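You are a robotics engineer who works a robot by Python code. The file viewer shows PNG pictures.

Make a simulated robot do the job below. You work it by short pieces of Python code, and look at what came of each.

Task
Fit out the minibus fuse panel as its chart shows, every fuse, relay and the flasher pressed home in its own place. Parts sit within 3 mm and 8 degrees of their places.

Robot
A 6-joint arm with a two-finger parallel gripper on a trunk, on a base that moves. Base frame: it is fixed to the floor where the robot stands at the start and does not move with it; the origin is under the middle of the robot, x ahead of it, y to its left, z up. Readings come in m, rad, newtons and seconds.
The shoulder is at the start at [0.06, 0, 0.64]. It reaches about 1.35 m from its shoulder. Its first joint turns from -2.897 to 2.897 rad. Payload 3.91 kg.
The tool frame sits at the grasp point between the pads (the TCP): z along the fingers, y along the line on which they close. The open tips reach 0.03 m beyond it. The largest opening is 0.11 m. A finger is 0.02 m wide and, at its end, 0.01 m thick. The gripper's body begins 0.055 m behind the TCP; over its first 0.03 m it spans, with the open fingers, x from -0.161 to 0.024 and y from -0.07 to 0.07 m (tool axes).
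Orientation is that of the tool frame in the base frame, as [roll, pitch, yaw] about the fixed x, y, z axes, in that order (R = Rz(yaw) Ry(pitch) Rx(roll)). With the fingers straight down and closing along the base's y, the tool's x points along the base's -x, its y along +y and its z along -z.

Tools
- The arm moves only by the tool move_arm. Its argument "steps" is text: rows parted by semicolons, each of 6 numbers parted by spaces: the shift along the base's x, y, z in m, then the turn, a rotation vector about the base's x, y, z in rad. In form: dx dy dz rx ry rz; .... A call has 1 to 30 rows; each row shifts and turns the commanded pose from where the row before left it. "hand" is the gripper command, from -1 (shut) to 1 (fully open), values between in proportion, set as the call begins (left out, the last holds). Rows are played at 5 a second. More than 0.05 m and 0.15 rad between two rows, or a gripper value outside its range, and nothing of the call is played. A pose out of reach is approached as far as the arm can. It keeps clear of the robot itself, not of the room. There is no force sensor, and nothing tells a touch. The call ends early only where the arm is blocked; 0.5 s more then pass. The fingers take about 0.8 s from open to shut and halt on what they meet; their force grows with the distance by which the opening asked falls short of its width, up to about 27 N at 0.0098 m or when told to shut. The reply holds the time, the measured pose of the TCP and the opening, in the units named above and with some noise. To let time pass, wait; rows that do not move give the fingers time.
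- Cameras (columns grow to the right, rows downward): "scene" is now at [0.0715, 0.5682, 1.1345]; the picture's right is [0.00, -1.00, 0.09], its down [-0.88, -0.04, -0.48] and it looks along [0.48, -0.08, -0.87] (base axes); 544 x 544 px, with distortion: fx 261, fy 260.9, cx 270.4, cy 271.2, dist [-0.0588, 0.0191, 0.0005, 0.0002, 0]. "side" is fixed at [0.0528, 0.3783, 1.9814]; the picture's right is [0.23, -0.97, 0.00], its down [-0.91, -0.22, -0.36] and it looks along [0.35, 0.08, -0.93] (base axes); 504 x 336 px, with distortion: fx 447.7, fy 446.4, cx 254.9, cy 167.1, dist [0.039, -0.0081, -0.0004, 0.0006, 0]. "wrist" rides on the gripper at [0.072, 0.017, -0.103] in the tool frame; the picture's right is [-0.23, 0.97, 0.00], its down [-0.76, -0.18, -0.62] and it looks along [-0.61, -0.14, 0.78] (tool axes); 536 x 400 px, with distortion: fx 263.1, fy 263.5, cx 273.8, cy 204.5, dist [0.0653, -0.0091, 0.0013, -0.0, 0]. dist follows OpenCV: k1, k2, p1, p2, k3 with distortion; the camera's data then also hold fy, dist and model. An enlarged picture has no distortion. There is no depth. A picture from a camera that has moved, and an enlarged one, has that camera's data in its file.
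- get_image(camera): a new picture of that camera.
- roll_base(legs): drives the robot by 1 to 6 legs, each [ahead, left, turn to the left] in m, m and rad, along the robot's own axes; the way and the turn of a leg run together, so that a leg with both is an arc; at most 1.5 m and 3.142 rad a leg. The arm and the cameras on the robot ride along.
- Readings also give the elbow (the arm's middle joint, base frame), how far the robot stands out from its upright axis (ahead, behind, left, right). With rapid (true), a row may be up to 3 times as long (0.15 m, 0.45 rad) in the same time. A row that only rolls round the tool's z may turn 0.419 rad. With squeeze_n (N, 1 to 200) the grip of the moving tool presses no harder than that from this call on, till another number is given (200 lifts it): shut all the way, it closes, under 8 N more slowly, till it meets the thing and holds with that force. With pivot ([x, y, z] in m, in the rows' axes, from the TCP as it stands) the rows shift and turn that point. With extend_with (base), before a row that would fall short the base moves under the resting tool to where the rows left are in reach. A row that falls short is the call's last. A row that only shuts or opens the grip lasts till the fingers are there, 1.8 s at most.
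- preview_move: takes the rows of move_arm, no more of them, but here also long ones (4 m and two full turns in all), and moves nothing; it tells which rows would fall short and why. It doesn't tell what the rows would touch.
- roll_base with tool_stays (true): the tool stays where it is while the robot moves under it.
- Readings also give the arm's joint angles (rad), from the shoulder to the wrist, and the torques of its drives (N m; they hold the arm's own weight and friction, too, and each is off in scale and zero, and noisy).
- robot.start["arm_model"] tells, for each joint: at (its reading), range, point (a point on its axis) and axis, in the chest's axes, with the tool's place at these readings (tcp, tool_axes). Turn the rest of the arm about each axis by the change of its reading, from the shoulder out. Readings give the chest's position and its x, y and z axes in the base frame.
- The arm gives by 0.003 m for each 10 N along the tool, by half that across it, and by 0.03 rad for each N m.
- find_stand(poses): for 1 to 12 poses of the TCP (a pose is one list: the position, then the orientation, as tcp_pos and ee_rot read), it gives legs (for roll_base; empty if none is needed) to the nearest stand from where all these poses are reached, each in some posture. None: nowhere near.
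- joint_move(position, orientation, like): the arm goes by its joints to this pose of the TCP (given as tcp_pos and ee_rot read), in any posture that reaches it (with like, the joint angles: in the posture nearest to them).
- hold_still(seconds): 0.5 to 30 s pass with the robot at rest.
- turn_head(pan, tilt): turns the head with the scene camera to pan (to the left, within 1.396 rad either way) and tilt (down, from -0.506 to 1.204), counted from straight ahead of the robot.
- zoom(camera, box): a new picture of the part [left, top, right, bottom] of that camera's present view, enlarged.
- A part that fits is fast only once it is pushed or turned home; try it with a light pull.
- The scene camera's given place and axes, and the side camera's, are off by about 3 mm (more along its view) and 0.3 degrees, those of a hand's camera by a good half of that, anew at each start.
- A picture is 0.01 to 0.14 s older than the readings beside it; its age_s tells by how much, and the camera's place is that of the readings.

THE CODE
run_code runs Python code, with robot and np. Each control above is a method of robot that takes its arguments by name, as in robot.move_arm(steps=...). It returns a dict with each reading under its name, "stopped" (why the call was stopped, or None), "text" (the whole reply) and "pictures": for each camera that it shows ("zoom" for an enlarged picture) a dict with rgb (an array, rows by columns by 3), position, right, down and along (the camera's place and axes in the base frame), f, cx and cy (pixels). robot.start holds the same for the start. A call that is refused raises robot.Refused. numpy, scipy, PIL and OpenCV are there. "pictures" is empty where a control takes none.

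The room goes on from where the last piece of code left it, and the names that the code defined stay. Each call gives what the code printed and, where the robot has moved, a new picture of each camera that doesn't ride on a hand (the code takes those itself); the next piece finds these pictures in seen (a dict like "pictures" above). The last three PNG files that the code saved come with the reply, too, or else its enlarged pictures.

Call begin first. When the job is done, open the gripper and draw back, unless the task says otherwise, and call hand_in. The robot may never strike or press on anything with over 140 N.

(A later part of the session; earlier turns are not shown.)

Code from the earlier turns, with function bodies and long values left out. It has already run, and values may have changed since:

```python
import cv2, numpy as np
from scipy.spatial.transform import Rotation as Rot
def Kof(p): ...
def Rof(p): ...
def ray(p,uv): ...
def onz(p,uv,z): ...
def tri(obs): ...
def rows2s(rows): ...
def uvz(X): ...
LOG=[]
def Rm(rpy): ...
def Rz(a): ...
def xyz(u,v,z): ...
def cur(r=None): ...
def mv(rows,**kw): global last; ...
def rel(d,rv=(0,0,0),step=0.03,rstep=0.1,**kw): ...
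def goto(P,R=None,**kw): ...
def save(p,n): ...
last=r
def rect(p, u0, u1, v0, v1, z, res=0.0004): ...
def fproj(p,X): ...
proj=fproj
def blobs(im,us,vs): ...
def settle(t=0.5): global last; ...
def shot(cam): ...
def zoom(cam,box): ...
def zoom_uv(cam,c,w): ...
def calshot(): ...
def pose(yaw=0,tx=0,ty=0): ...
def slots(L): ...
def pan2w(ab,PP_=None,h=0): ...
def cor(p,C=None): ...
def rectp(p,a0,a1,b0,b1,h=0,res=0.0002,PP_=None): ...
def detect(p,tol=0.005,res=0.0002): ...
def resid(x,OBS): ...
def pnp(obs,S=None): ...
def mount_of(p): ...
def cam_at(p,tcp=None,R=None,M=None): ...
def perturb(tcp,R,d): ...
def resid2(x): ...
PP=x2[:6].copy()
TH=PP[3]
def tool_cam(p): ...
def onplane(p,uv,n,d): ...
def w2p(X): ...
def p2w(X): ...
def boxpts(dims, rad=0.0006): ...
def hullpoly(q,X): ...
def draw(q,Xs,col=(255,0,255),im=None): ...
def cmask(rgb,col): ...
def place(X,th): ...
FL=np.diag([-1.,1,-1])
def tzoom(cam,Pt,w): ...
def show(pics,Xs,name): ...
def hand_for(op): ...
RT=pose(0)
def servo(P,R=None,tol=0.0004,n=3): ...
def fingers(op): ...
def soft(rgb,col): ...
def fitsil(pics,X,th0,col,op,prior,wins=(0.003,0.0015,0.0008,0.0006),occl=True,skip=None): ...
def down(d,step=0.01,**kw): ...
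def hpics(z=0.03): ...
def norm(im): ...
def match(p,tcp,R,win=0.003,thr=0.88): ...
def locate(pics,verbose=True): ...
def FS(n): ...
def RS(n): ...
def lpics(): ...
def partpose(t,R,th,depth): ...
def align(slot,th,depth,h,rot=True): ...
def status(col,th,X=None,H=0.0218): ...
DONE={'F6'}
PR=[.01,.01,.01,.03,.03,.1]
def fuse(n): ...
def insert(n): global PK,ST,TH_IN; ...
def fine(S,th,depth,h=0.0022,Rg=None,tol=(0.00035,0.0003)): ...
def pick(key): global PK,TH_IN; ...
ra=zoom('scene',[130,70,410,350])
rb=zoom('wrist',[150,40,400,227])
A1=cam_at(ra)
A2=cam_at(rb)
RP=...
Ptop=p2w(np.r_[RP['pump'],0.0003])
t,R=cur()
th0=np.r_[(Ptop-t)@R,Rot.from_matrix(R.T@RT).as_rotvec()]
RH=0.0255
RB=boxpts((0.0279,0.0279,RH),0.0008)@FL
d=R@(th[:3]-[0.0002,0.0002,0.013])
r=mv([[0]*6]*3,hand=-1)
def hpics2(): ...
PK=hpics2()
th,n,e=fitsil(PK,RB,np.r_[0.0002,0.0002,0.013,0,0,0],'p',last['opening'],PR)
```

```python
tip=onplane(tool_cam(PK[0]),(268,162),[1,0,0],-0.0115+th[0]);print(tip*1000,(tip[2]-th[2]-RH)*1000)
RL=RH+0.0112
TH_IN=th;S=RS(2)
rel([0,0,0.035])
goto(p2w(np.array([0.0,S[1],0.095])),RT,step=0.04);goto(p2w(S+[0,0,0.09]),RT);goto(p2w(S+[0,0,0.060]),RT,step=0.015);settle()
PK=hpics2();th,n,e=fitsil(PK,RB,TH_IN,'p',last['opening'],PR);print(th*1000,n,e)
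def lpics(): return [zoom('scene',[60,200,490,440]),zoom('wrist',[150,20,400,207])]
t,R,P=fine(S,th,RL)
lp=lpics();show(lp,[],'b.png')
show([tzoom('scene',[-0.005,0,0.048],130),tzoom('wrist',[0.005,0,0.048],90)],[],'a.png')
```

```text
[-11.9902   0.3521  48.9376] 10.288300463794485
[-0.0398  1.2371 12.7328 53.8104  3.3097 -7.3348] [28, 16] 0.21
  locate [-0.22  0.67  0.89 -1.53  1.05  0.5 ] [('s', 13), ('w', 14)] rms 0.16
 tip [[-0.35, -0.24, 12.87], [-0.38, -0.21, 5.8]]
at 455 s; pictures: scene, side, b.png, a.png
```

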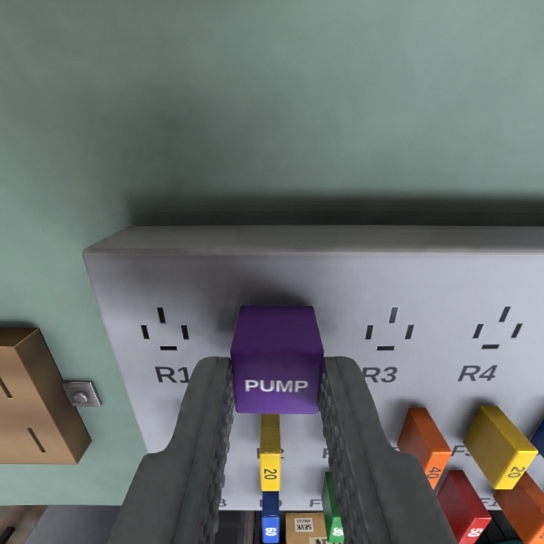

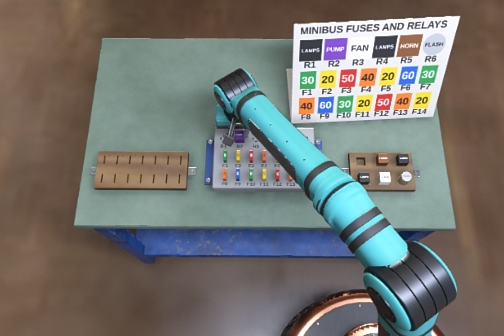

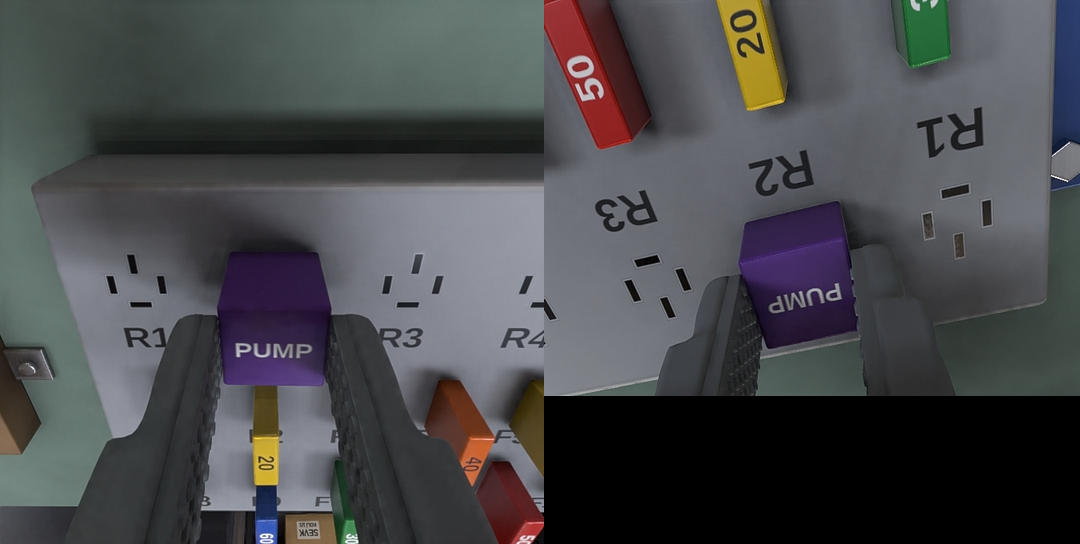

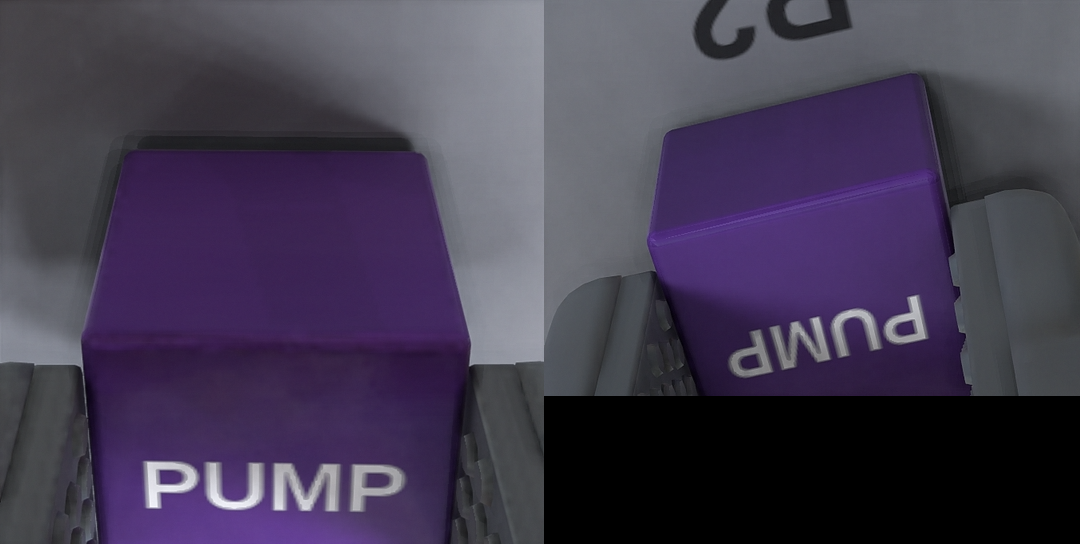

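```python
print(last['text'])
for l in LOG[-9:]: print(l[0],w2p(l[1]),l[2],l[3],l[4])
PKh=PK
for z_ in(0.022,0.026):
    thh,n,e=fitsil(PKh,RB,np.r_[0,0.0002,z_,0,0,0],'p',0.027,PR,wins=(.005,.003,.0015,.0008));print('hover',thh*1000,n,e)
show(PKh,[place(RB,thh)],'a.png')
PK=hpics2()
for z_ in(0.022,0.026):
    th,n,e=fitsil(PK,RB,np.r_[0,0.0002,z_,0,0,0],'p',0.027,PR,wins=(.005,.003,.0015,.0008));print('now',th*1000,n,e)
show(PK,[place(RB,th)],'b.png')
t,R=locate(lpics());P,rv=partpose(t,R,th,RH);print((P-S)*1000,rv*1000)
```

```text
t: 455.0
tcp_pos: [0.5607, 0.5469, 0.8768]
ee_rot: [3.138, 0.001, -2.915]
opening: 0.0269
joint angles: [-0.831, 0.265, 0.0, 1.6, 0.0, 1.269, 0.604]
joint torques: [-3.78, -34.56, -3.49, -18.24, 0.73, -0.55, -0.25]
elbow: [0.197, 0.1491, 1.2028]
robot x, y, heading: [-0.0, 0.0021, 0.004]
stands out: [0.679, 0.305, 0.613, 0.305]
chest position: [0.0625, 0.0002, 0.6384]
chest axes: [[1.0, 0.0, -0.0026], [0.0, 1.0, -0.0017], [0.0026, 0.0017, 1.0]]
head pan, tilt: [-0.002, 0.421]
443.2 [ 0.0039 -0.2734  0.0146] [-3.14, -0.005, -2.916] 0.0443 [-2.71, -25.82, -3.37, -23.88, 0.36, -0.21, -0.15]
444.4 [ 0.0037 -0.2736  0.0149] [-3.14, -0.003, -2.916] 0.027 [-3.28, -25.35, -3.82, -23.61, 0.37, -0.15, -0.14]
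445.6 [ 0.0012 -0.274   0.0298] [-3.14, -0.003, -2.916] 0.027 [-3.34, -25.36, -3.41, -24.87, 0.44, -0.06, -0.26]
446.7 [ 0.0019 -0.2749  0.06  ] [-3.14, -0.003, -2.916] 0.027 [-2.63, -25.07, -3.67, -24.31, 0.37, -0.13, -0.19]
448.1 [ 0.0017 -0.2735  0.0947] [-3.14, -0.003, -2.916] 0.0268 [-2.66, -24.24, -3.51, -25.48, 0.49, 0.01, -0.21]
450.5 [-0.001   0.068   0.0941] [3.142, 0.006, -2.916] 0.0269 [-3.04, -37.58, -3.54, -25.07, 0.24, 0.01, -0.21]
451.7 [0.0613 0.0681 0.0904] [-3.139, 0.002, -2.915] 0.0269 [-2.93, -42.17, -3.51, -25.07, 0.2, -0.17, -0.16]
452.6 [0.0597 0.0686 0.0615] [3.138, 0.001, -2.915] 0.0269 [-3.0, -39.11, -3.7, -22.88, 0.55, -0.26, -0.31]
454.5 [0.0594 0.0696 0.0544] [3.138, 0.001, -2.915] 0.0269 [-4.53, -33.78, -3.47, -18.9, 0.73, -0.66, -0.27]
hover [-0.2692  0.2149 29.2353 18.4529 -5.9508 -6.3742] [105, 97] 0.14
hover [-0.2676  0.2151 29.2354 19.412  -6.1079 -7.1037] [105, 97] 0.15
now [-0.2644  0.2286 28.491  20.0162 -6.9889 -5.9872] [105, 95] 0.13
now [-0.2642  0.2289 28.4908 20.0355 -6.9914 -5.9623] [105, 95] 0.13
  locate [ 0.04 -0.28  0.52 -2.12  0.75  0.55] [('s', 12), ('w', 13)] rms 0.17
[0.1388 0.2495 1.1969] [18.3397 -6.7979 -6.8359]
at 455 s; pictures: a.png, b.png
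```

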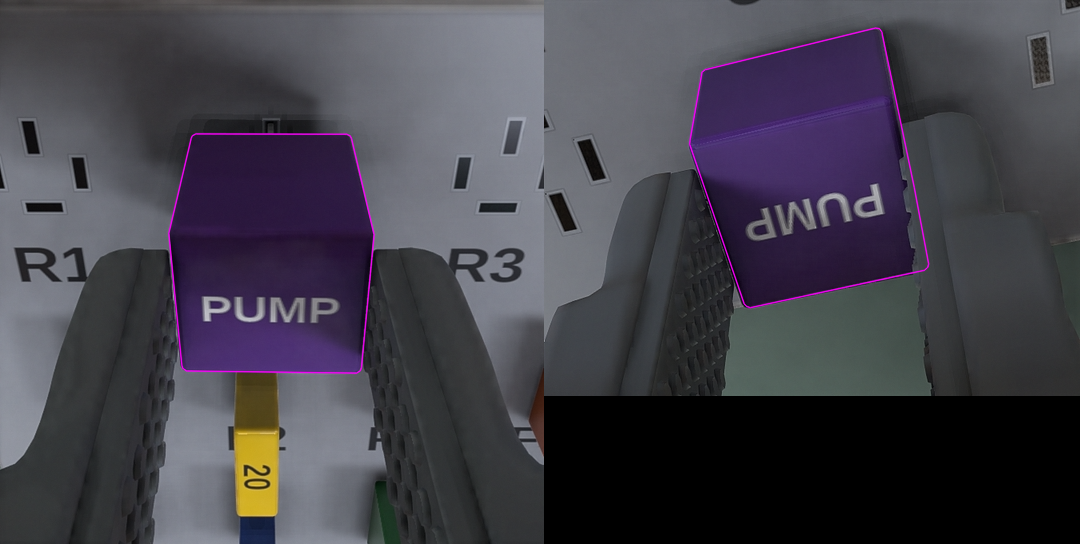

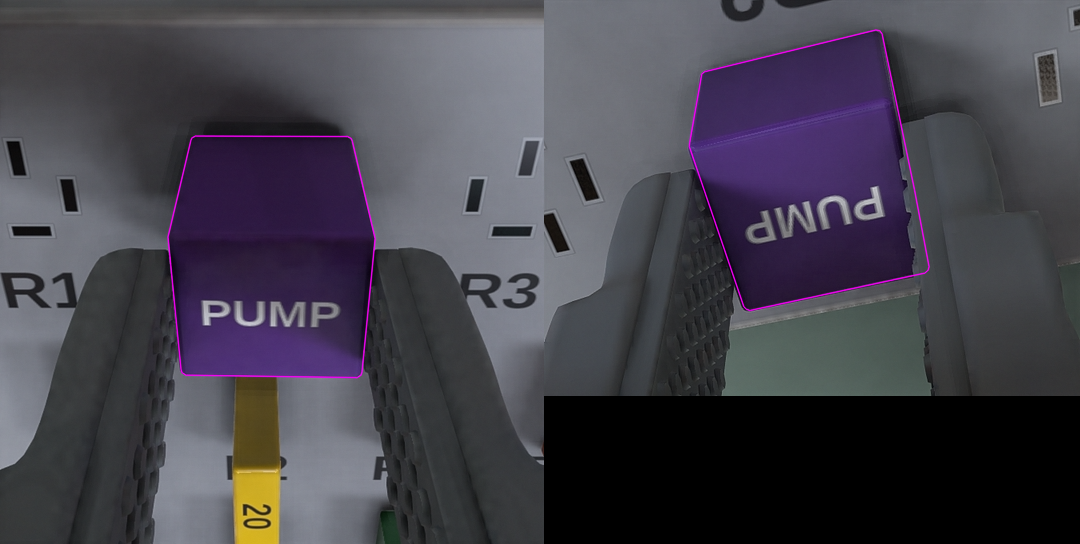

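```python
rel([0,0,0.004],step=0.004)
mv([[0]*6]*3,hand=hand_for(0.036));settle();print(last['opening'],last['joint torques'])
PK=hpics2();th,n,e=fitsil(PK,RB,th,'p',last['opening'],PR);t,R=locate(lpics());P,rv=partpose(t,R,th,RH);print('released',th*1000,n,e,(P-S)*1000,rv*1000)
assert min(n)>50 and abs(th[1])<0.0015
rvt=Rot.from_matrix(RT@R.T).as_rotvec()
rel(R@(th[:3]-[0,0.0002,0.011]),rvt,step=0.006);settle()
PK=hpics2();th,n,e=fitsil(PK,RB,np.r_[0,0.0002,0.011,0,0,0],'p',last['opening'],PR);print('lowered',th*1000,n,e)
show(PK,[place(RB,th)],'a.png')
```

```text
0.0358 [-3.08, -42.53, -4.0, -24.71, 0.34, -0.04, -0.27]
  locate [-0.57 -0.39  1.59 -1.63  1.05  1.21] [('s', 10), ('w', 13)] rms 0.16
released [-0.2799 -0.7122 27.6606 25.1193 -5.394  -0.7789] [156, 163] 0.23 [0.1397 0.1243 1.2021] [25.8769 -3.0137 -1.3416]
lowered [-0.3187 -0.2181 10.5314 23.4634  6.2441  3.0005] [155, 150] 0.24
at 459 s; pictures: scene, side, a.png
```

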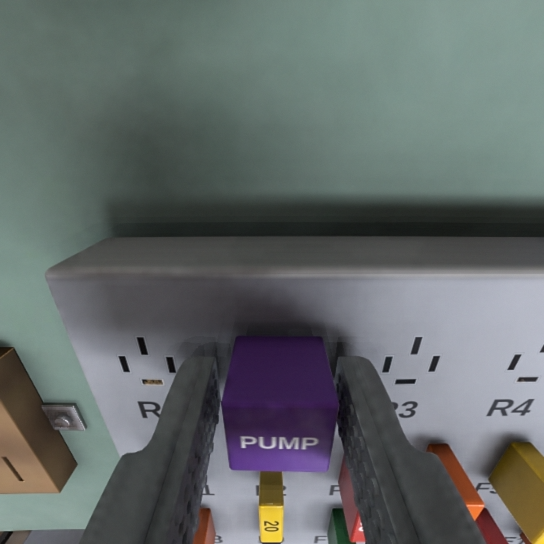

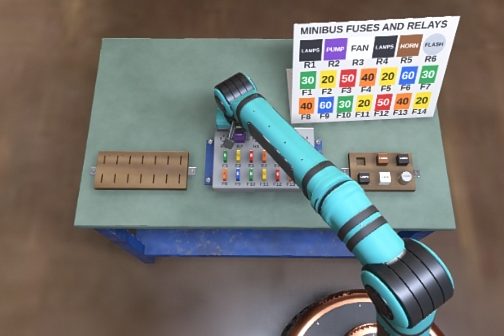

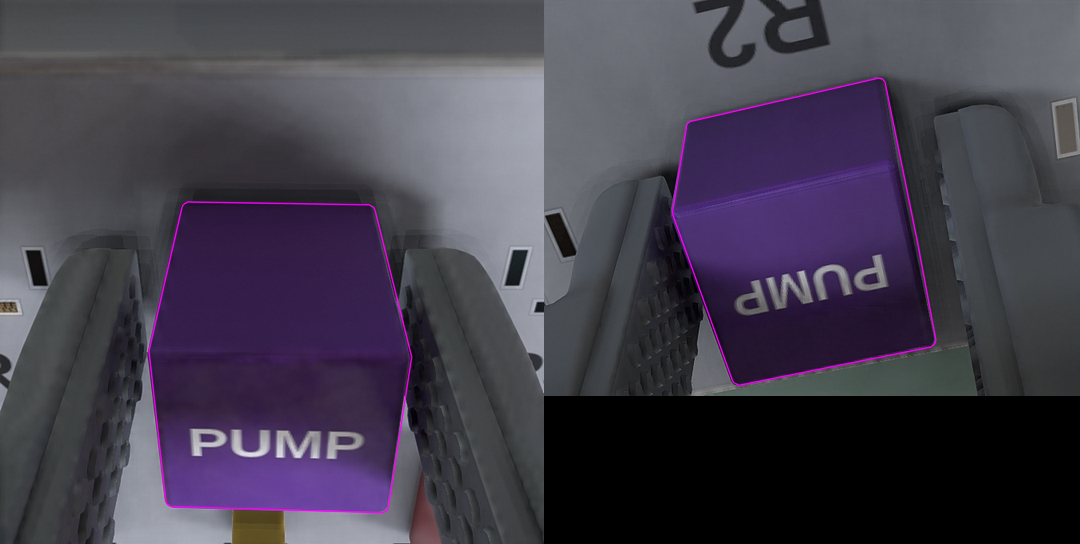

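```python
mv([[0]*6]*3,hand=-1);settle();print(last['opening'])
def status2(col,th,X,H):
    t,R=locate(lpics(),False);pics=hpics2()
    th2,n,e=fitsil(pics,X,th,col,last['opening'],[.01,.01,.01,.05,.05,.1])
    P,rv=partpose(t,R,th2,H)
    return t,R,th2,P,rv,pics,(n,e)
t,R,th,P,rv,PK,q_=status2('p',th,RB,RH);z0=w2p(t)[2];cmd=0;print(th*1000,(P-S)*1000,rv*1000,q_)
for dz in(0.004,0.003,0.002,0.002):
    down(dz,step=0.002);settle();cmd+=dz
    t,R,th2,P,rv,PK,q_=status2('p',th,RB,RH);lag=w2p(t)[2]-(z0-cmd)
    print('cmd',round(cmd,4),'lag',round(lag*1000,2),'inhand',(th2*1000).round(1),'base',((P-S)*1000).round(2),q_,last['joint torques'])
    if lag>0.010 or abs(th2[2]-th[2])>0.0015: break
show(PK,[place(RB,th2)],'a.png')
```

```text
0.0269
[-0.3247  0.3667 11.0436 16.0181  6.335  -4.4102] [0.0034 0.3237 1.152 ] [18.9166  9.6024 -5.2534] ([96, 87], 0.09)
cmd 0.004 lag 3.95 inhand [-0.4  0.3 11.  11.5  8.5 -3. ] base [-0.02  0.34  1.14] ([96, 86], 0.09) [-4.61, -33.57, -4.11, -19.81, 0.93, -0.68, -0.28]
cmd 0.007 lag 6.02 inhand [-0.4  0.3 11.   9.4  7.7 -4.7] base [-0.02  0.28  0.25] ([96, 86], 0.09) [-4.84, -32.28, -3.47, -18.73, 0.89, -0.81, -0.25]
cmd 0.009 lag 7.78 inhand [-0.3  0.2 10.9  3.4  6.2 -4.9] base [-0.02  0.24  0.09] ([96, 86], 0.1) [-4.76, -28.98, -3.9, -15.14, 1.01, -0.7, -0.32]
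cmd 0.011 lag 9.68 inhand [-0.3  0.2 10.8  0.4  3.4 -4.6] base [-0.    0.21  0.03] ([96, 87], 0.09) [-4.86, -24.7, -3.72, -13.67, 0.96, -0.8, -0.21]
at 464 s; pictures: scene, side, a.png
```

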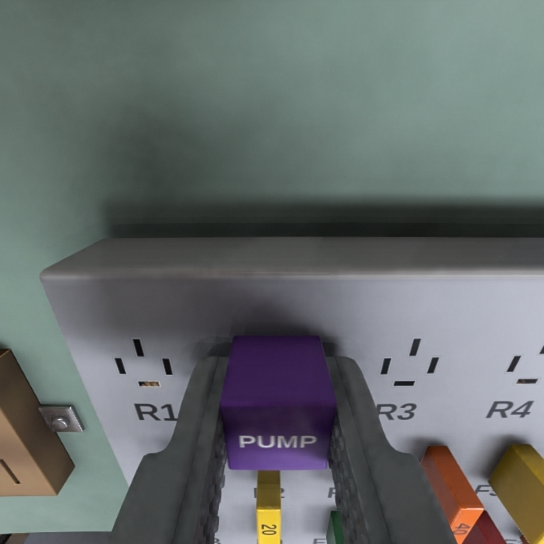

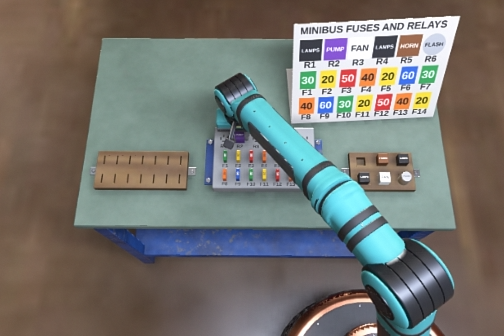

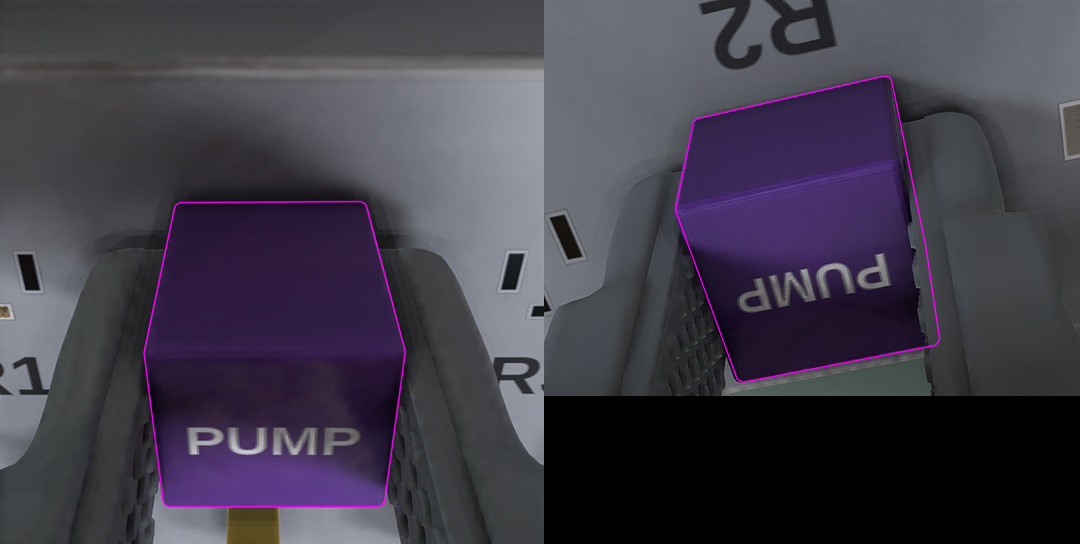

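```python
down(0.002);settle();cmd+=0.002
t,R,th2,P,rv,PK,q_=status2('p',th,RB,RH);lag=w2p(t)[2]-(z0-cmd);print('lag',lag*1000,(th2*1000).round(1),((P-S)*1000).round(2))
def finish(name,S,col,th,X,H,lag,z0,cmd,P,op=0.036):
    rel([0,0,lag+0.0014],step=0.004);cmd-=lag+0.0014;settle()
    t,R,th2,P2,rv,PK,q_=status2(col,th,X,H);print(' pull: base',((P2-S)*1000).round(2),'lag',round((w2p(t)[2]-(z0-cmd))*1000,1),q_)
    assert P2[2]-P[2]<0.0005
    down(0.010,step=0.004);rel([0,0,0.008],step=0.004)
    mv([[0]*6]*3,hand=hand_for(op));assert last['opening']>op-0.002
    rel([0,0,0.030],step=0.010);settle()
    t,R=locate(lpics(),False);PK=[tzoom('scene',[0,0,.05],220),tzoom('wrist',[0,0,.05],120)]
    th2,k,e=fitsil(PK,X,np.r_[(p2w(S+[0,0,H])-t)@R,0,0,0],col,last['opening'],PR);P,rv=partpose(t,R,th2,H)
    print(' %s final'%name,((P-S)*1000).round(2),(rv*1000).round(0),k,e);show(PK,[place(X,th2)],name+'.png');DONE.add(name)
finish('R2',S,'p',th2,RB,RH,lag,z0,cmd,P)
```

```text
lag 11.628900157733202 [-0.2  0.2 10.8 -1.3  2.  -4. ] [-0.    0.22  0.02]
 pull: base [0.   0.21 0.08] lag -1.4 ([96, 87], 0.08)
 R2 final [0.09 0.09 0.02] [ 2.  2. -0.] [151, 151] 0.2
at 470 s; pictures: scene, side, R2.png
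```

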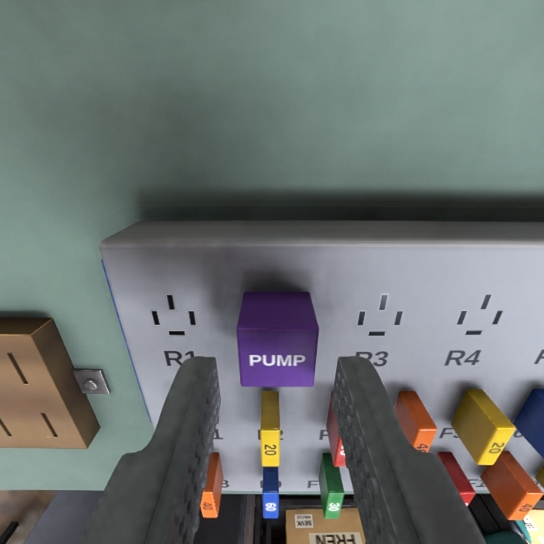

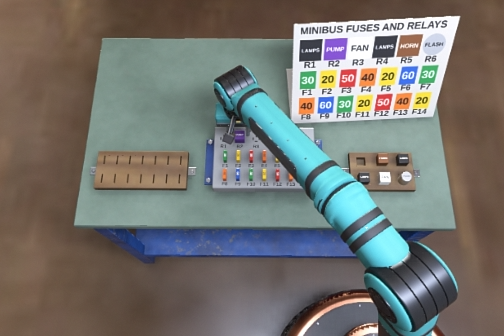

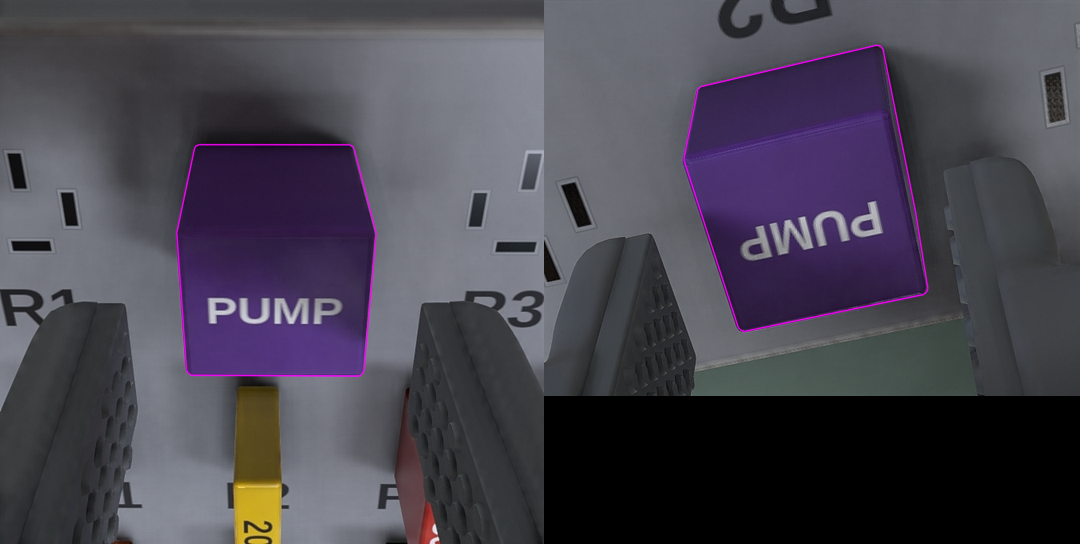

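```python
GZ=0.010
def rhover(name,col,X=None,H=None):
    global PK,THH
    X=RB if X is None else X;H=RH if H is None else H
    Ptop=p2w(np.r_[RP[name],H-0.0245]);z=w2p(cur()[0])[2]
    if z<0.085: rel([0,0,0.09-z],step=0.02)
    goto(np.r_[Ptop[:2],PP[2]+0.09],RT,hand=hand_for(0.044),step=0.04);goto(Ptop+[0,0,0.040],RT,step=0.02);settle()
    t,R=cur();th0=np.r_[(Ptop-t)@R,Rot.from_matrix(R.T@RT).as_rotvec()]
    PK=[tzoom('scene',th0[:3]+[0,0,.01],220),tzoom('wrist',th0[:3]+[0,0,.01],130)]
    th,n,e=fitsil(PK,X,th0,col,last['opening'],[.01,.01,.01,.001,.0005,.1],wins=(.002,.001,.0007));print(name,((th-th0)*1000).round(1),n,e)
    show(PK,[place(X,th)],'a.png');THH=th
rhover('lamps1','k')
```

```text
lamps1 [-0.9 -1.8 -1.   0.6 -0.2 -1.9] [146, 138] 0.2
at 475 s; pictures: scene, side, a.png
```

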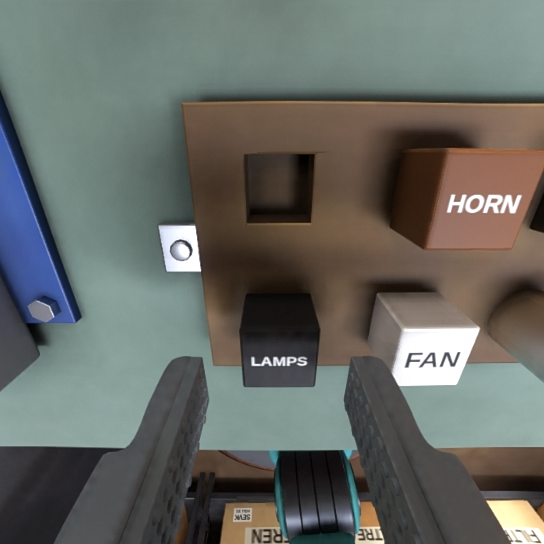

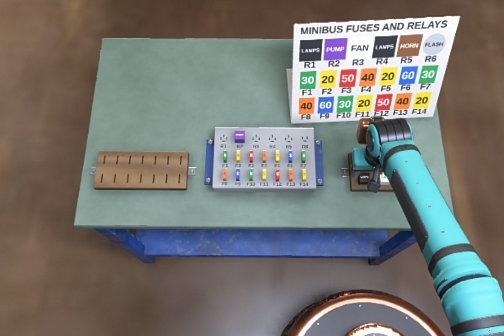

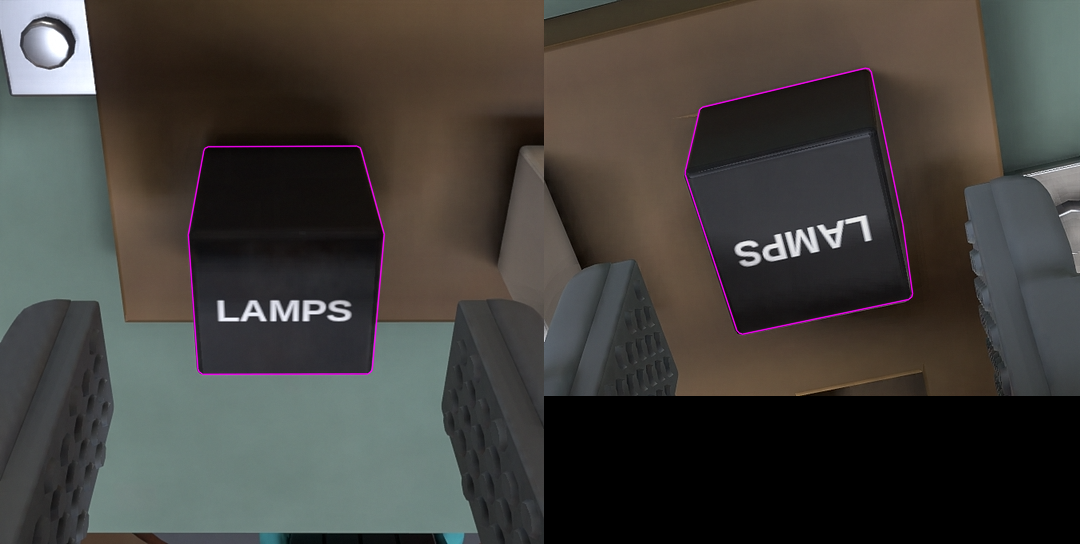

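```python
def inhand(col,th0,X=None,tag=''):
    global PK
    X=RB if X is None else X
    PK=hpics2();th,n,e=fitsil(PK,X,th0,col,last['opening'],PR,wins=(.002,.001,.0007));print(' in hand',tag,(th*1000).round(1),n,e,last['opening'])
    show(PK,[place(X,th)],'a.png')
    assert len(n)==2 and min(n)>45 and e<0.25 and np.abs(th-th0)[:3].max()<0.002 and np.abs(th[3:]).max()<0.05
    return th
def rgrab(col,n,X=None,gz=None):
    global TH_IN
    gz=GZ if gz is None else gz
    t,R=cur();d=R@(THH[:3]-[0.0002,0.0002,gz])
    rel([d[0],d[1],0]);rel([0,0,d[2]],step=0.01)
    r=mv([[0]*6]*3,hand=-1);assert 0.025<r['opening']<0.032,r['opening']
    rel([0,0,0.016],step=0.004);rel([0,0,0.11-w2p(cur()[0])[2]],step=0.012);settle()
    TH_IN=inhand(col,np.r_[0.0002,0.0002,gz,0,0,0],X,'lifted')
    S=RS(n)
    goto(p2w(np.array([0.02,S[1],0.11])),RT,step=0.025);goto(p2w(S+[0,0,0.10]),RT,step=0.02);goto(p2w(S+[0,0,0.085]),RT,step=0.01);settle()
    TH_IN=inhand(col,TH_IN,X,'over socket')
rgrab('k',1)
```

```text
in hand lifted [ -0.   -0.4   9.2 -28.    1.8 -13.8] [91, 87] 0.18 0.0266
 in hand over socket [ 0.   0.2  9.4 -0.8 -6.9 -2.9] [75, 85] 0.12 0.0266
at 488 s; pictures: scene, side, a.png
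```

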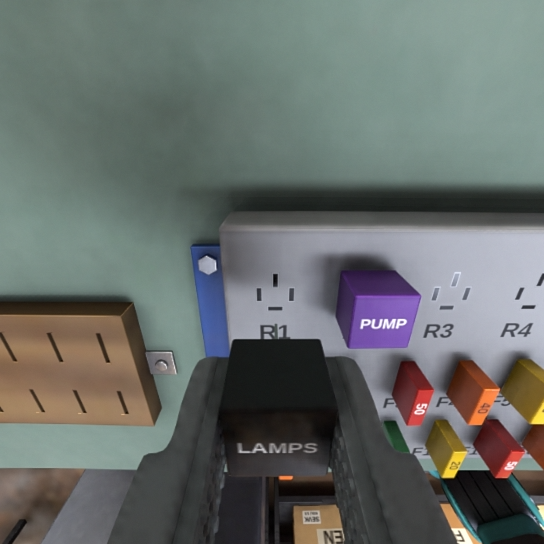

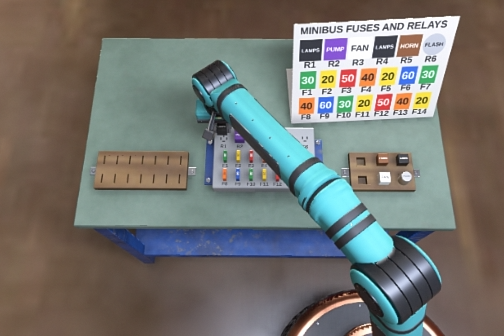

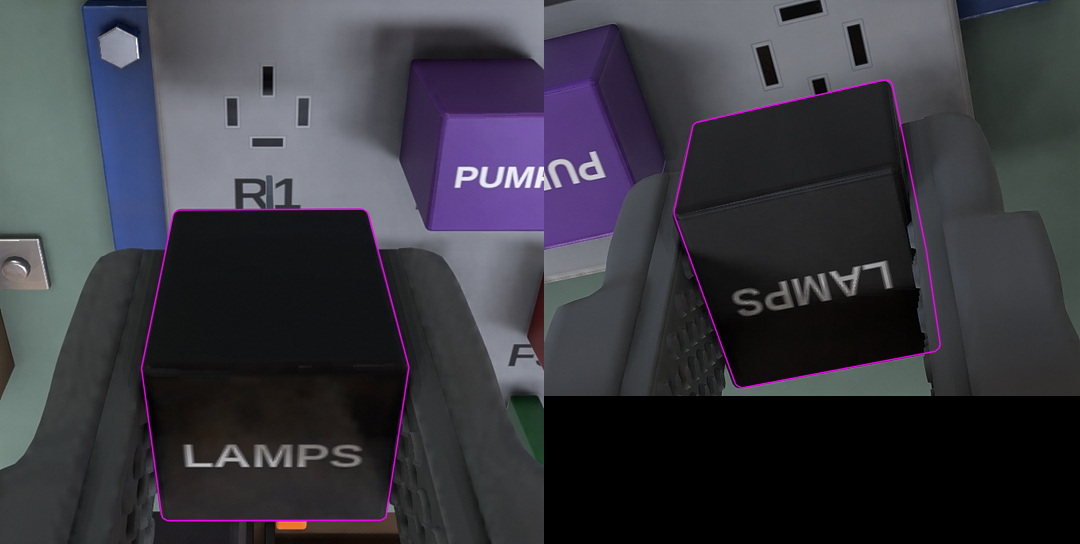

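```python
PL=0.011
def renter(col,n,X=None,H=None):
    global TH_IN,ST,PK
    X=RB if X is None else X;H=RH if H is None else H;S=RS(n)
    t,R=locate(lpics());P,rv=partpose(t,R,TH_IN,H+PL)
    rel(Rz(TH)@(S+[0,0,0.011]-P),step=0.008);settle()
    th=TH_IN=inhand(col,TH_IN,X,'low')
    th=th.copy();base=th[:3]+np.cross(th[3:],[0,0,H]);th[3:5]*=0.3;th[:2]=(base-np.cross(th[3:],[0,0,H]))[:2]
    t,R,P=fine(S,th,H+PL)
    show([tzoom('scene',[-0.005,0,0.046],130),tzoom('wrist',[0.005,0,0.046],90)],[],'b.png')
    z0=w2p(t)[2];h0=P[2]+PL;cmd=P[2]+0.006
    down(cmd,step=0.002);settle()
    t,R,th2,P,rv,PK,q_=status2(col,TH_IN,X,H);lag=w2p(t)[2]-(z0-cmd);print(' entered: base',((P-S)*1000).round(2),'lag',round(lag*1000,1),(th2*1000).round(1),q_)
    show(PK,[place(X,th2)],'a.png');ST=(z0,cmd,h0)
    assert P[2]<PL-0.002 and abs(th2[2]-TH_IN[2])<0.001
def rpress(col,n,X=None,H=None,op=0.036):
    global PK
    X=RB if X is None else X;H=RH if H is None else H;S=RS(n);z0,cmd,h0=ST
    d=h0+0.009-cmd;down(d,step=0.003);cmd+=d;settle()
    for it in range(2):
        if it: down(0.0025);cmd+=0.0025;settle()
        t,R,th2,P,rv,PK,q_=status2(col,TH_IN,X,H);lag=w2p(t)[2]-(z0-cmd);print(' pressed: base',((P-S)*1000).round(2),'lag',round(lag*1000,1),(th2*1000).round(1),q_,last['joint torques'])
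        show(PK,[place(X,th2)],'a.png')
    assert P[2]<0.0006
    finish('R%d'%n,S,col,th2,X,H,lag,z0,cmd,P,op)
renter('k',1)
```

```text
locate [ 0.04  0.29  0.74 -2.14  0.82  0.74] [('s', 9), ('w', 9)] rms 0.14
 in hand low [ -0.1   0.3   9.4   8.3   7.8 -17.7] [93, 84] 0.15 0.0266
  locate [ 0.34 -0.8   0.69 -0.97 -0.61  0.21] [('s', 5), ('w', 5)] rms 0.15
 tip [[-0.2, 0.31, 10.92], [0.24, 0.2, 1.99]]
 entered: base [-0.58  0.76  4.65] lag 2.2 [ -4.5   1.1  12.5  13.3 197.8 -18.4] ([50, 78], 0.29)
Traceback (most recent call last):
  File "code49", line 27, in <module>
    renter('k',1)
    ~~~~~~^^^^^^^
  File "code49", line 16, in renter
    assert P[2]<PL-0.002 and abs(th2[2]-TH_IN[2])<0.001
           ^^^^^^^^^^^^^^^^^^^^^^^^^^^^^^^^^^^^^^^^^^^^
AssertionError
at 493 s; pictures: scene, side, b.png, a.png
```

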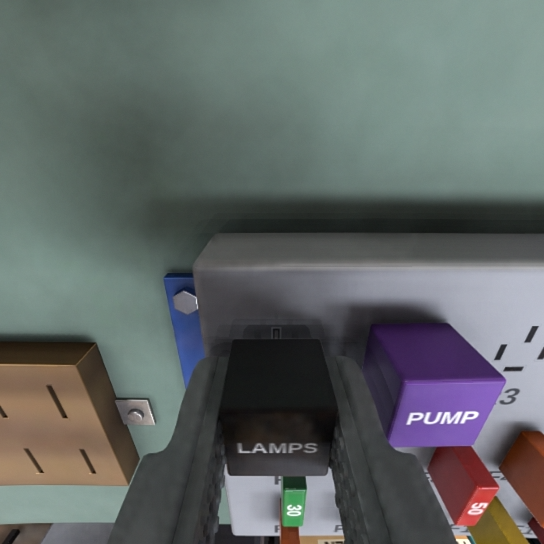

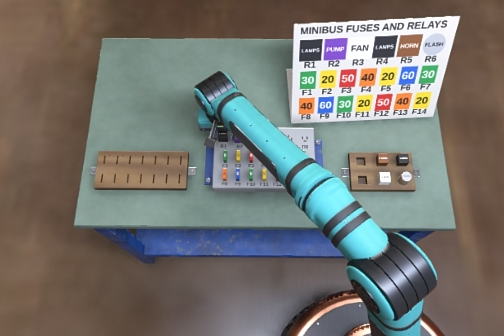

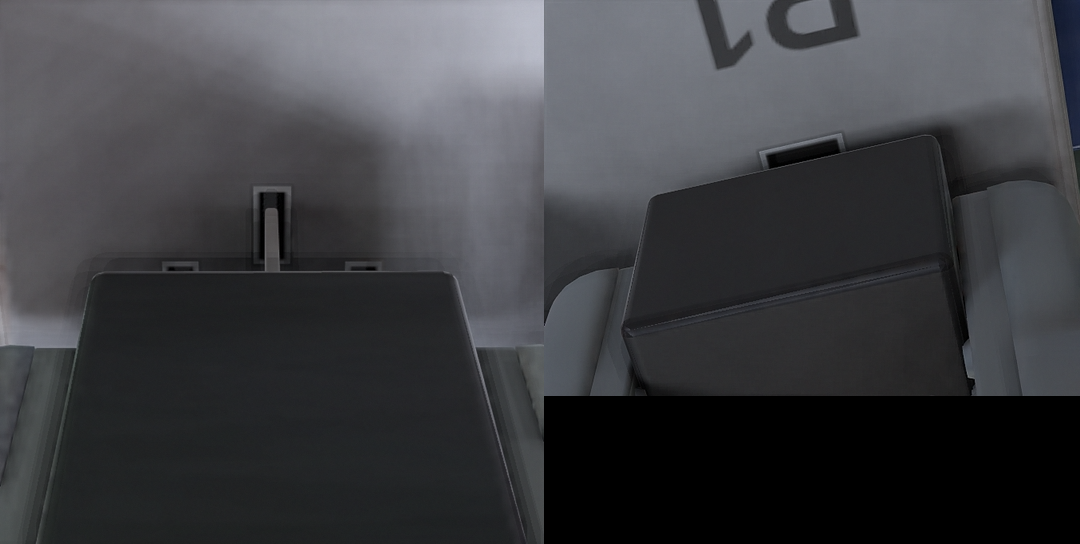

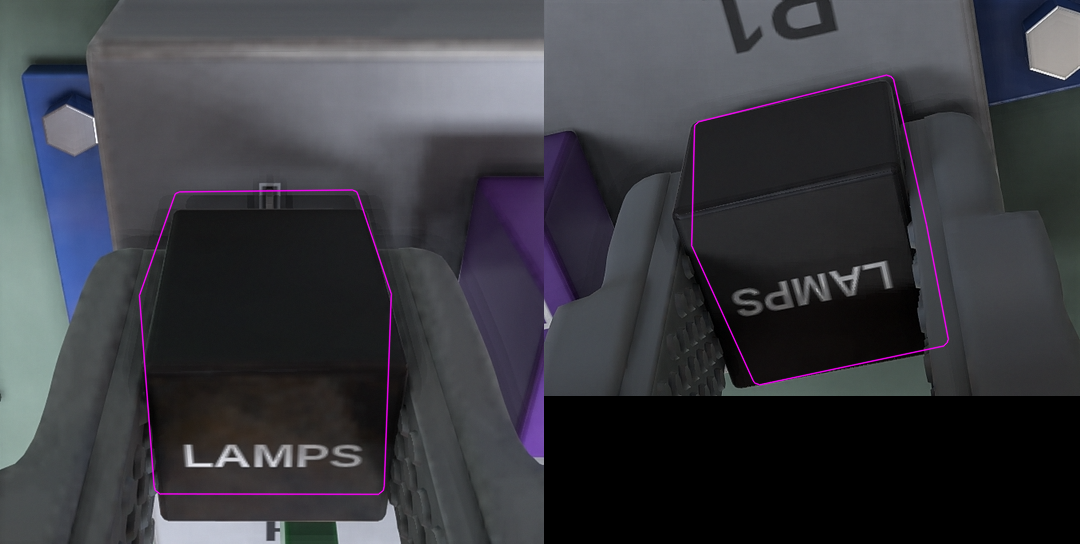

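```python
def track(ref,th,pics):
    obs=[];obs0=[];sc=[]
    for a,b in zip(ref,pics):
        q=tool_cam(a);c=proj(q,th[:3])[0].round().astype(int);hw,hh=(75,28) if a['cam']=='scene' else (60,34)
        ga=cv2.cvtColor(a['rgb'],cv2.COLOR_RGB2GRAY).astype(np.float32);gb=cv2.cvtColor(b['rgb'],cv2.COLOR_RGB2GRAY).astype(np.float32)
        ga-=cv2.GaussianBlur(ga,(0,0),6);gb-=cv2.GaussianBlur(gb,(0,0),6)
        m=cv2.matchTemplate(gb,ga[c[1]-hh:c[1]+hh,c[0]-hw:c[0]+hw],cv2.TM_CCOEFF_NORMED);i,j=np.unravel_index(m.argmax(),m.shape)
        di=0.5*(m[i-1,j]-m[i+1,j])/(m[i-1,j]-2*m[i,j]+m[i+1,j]);dj=0.5*(m[i,j-1]-m[i,j+1])/(m[i,j-1]-2*m[i,j]+m[i,j+1])
        obs.append((tool_cam(b),(j+dj+hw,i+di+hh)));obs0.append((q,c));sc.append(round(float(m.max()),2))
    return tri(obs)[0]-tri(obs0)[0],sc
def status2(col,th,X,H):
    t,R=locate(lpics(),False);pics=hpics2()
    d,sc=track(REF[0],REF[1],pics);th2=REF[1].copy();th2[:3]+=d
    assert min(sc)>0.6,sc
    P,rv=partpose(t,R,th2,H)
    return t,R,th2,P,rv,pics,sc
REF=(PK,TH_IN.copy())
t,R,th2,P,rv,PK,q_=status2('k',TH_IN,RB,RH);print((P-RS(1))*1000,q_)
show(PK,[place(RB,th2)],'b.png')
rpress('k',1)
```

```text
[-0.1298  0.1823  7.2528] [1.0, 1.0]
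 pressed: base [-0.08  0.17 -0.24] lag 8.8 [ -0.1   0.3   9.4   8.3   7.8 -17.7] [1.0, 1.0] [-4.23, -29.87, -3.71, -14.36, 0.66, -0.44, -0.26]
 pressed: base [-0.07  0.17 -0.25] lag 11.2 [ -0.1   0.3   9.4   8.3   7.8 -17.7] [1.0, 1.0] [-4.36, -25.98, -3.29, -12.35, 0.79, -0.56, -0.26]
 pull: base [-0.07  0.17 -0.2 ] lag -1.3 [0.99, 0.99]
 R1 final [0.01 0.12 0.25] [ 5.  1. -2.] [147, 144] 0.21
at 501 s; pictures: scene, side, b.png, a.png, R1.png
```

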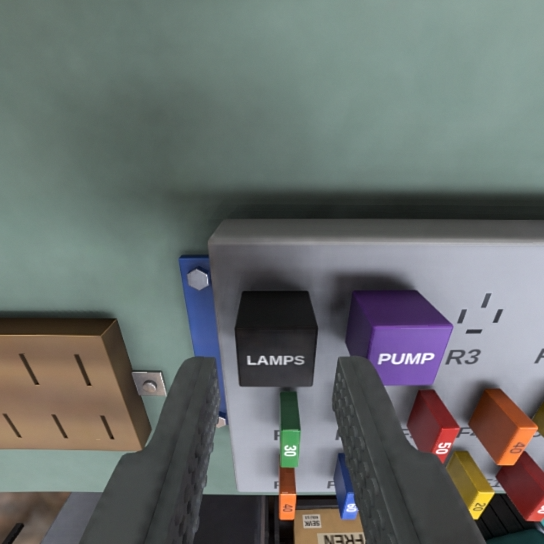

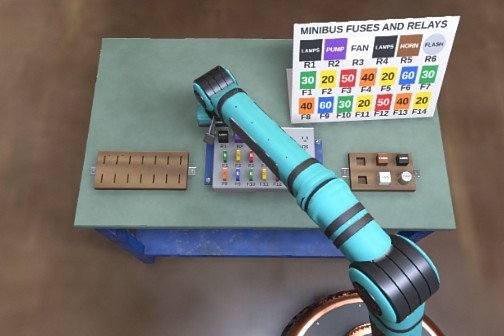

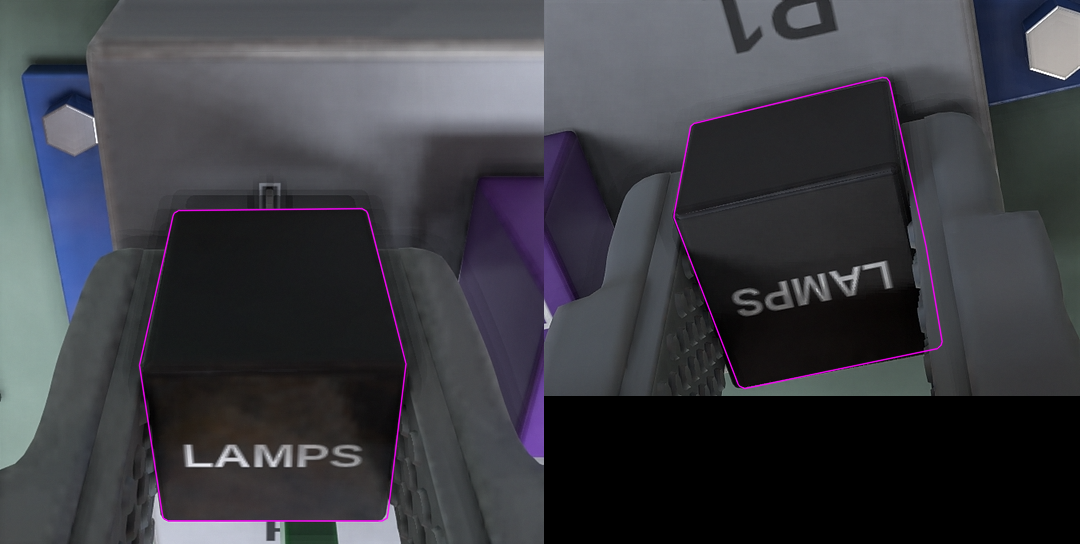

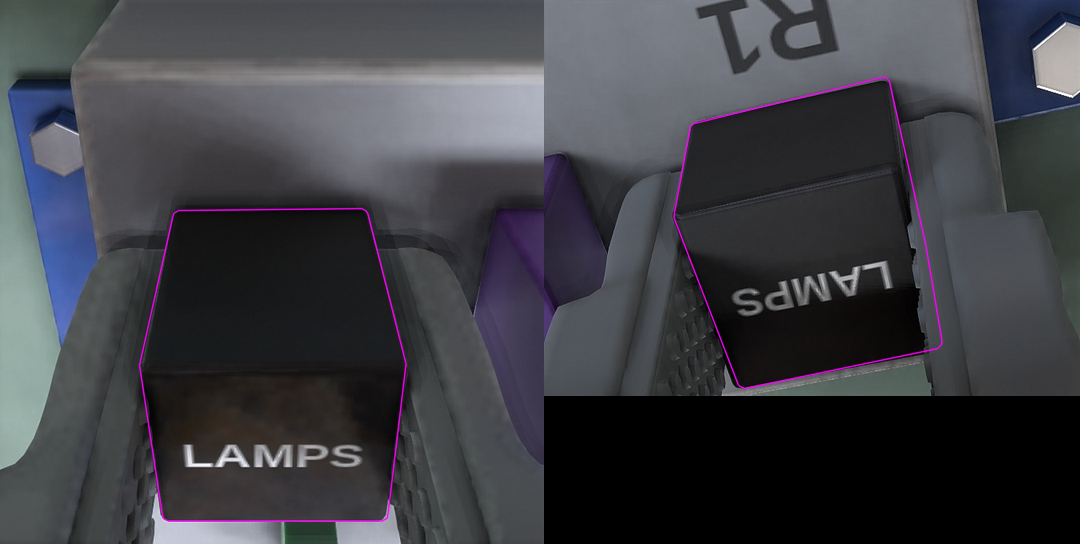

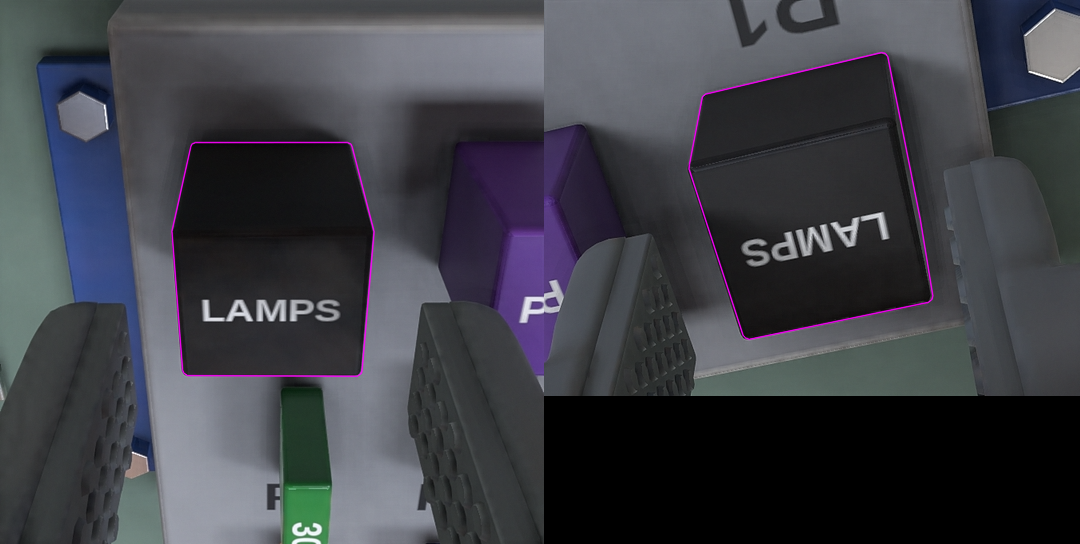

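```python
rhover('fan','w')
```

```text
fan [ 0.6 -0.7 -0.1  1.1  0.1 -2.9] [148, 155] 0.14
at 507 s; pictures: scene, side, a.png
```

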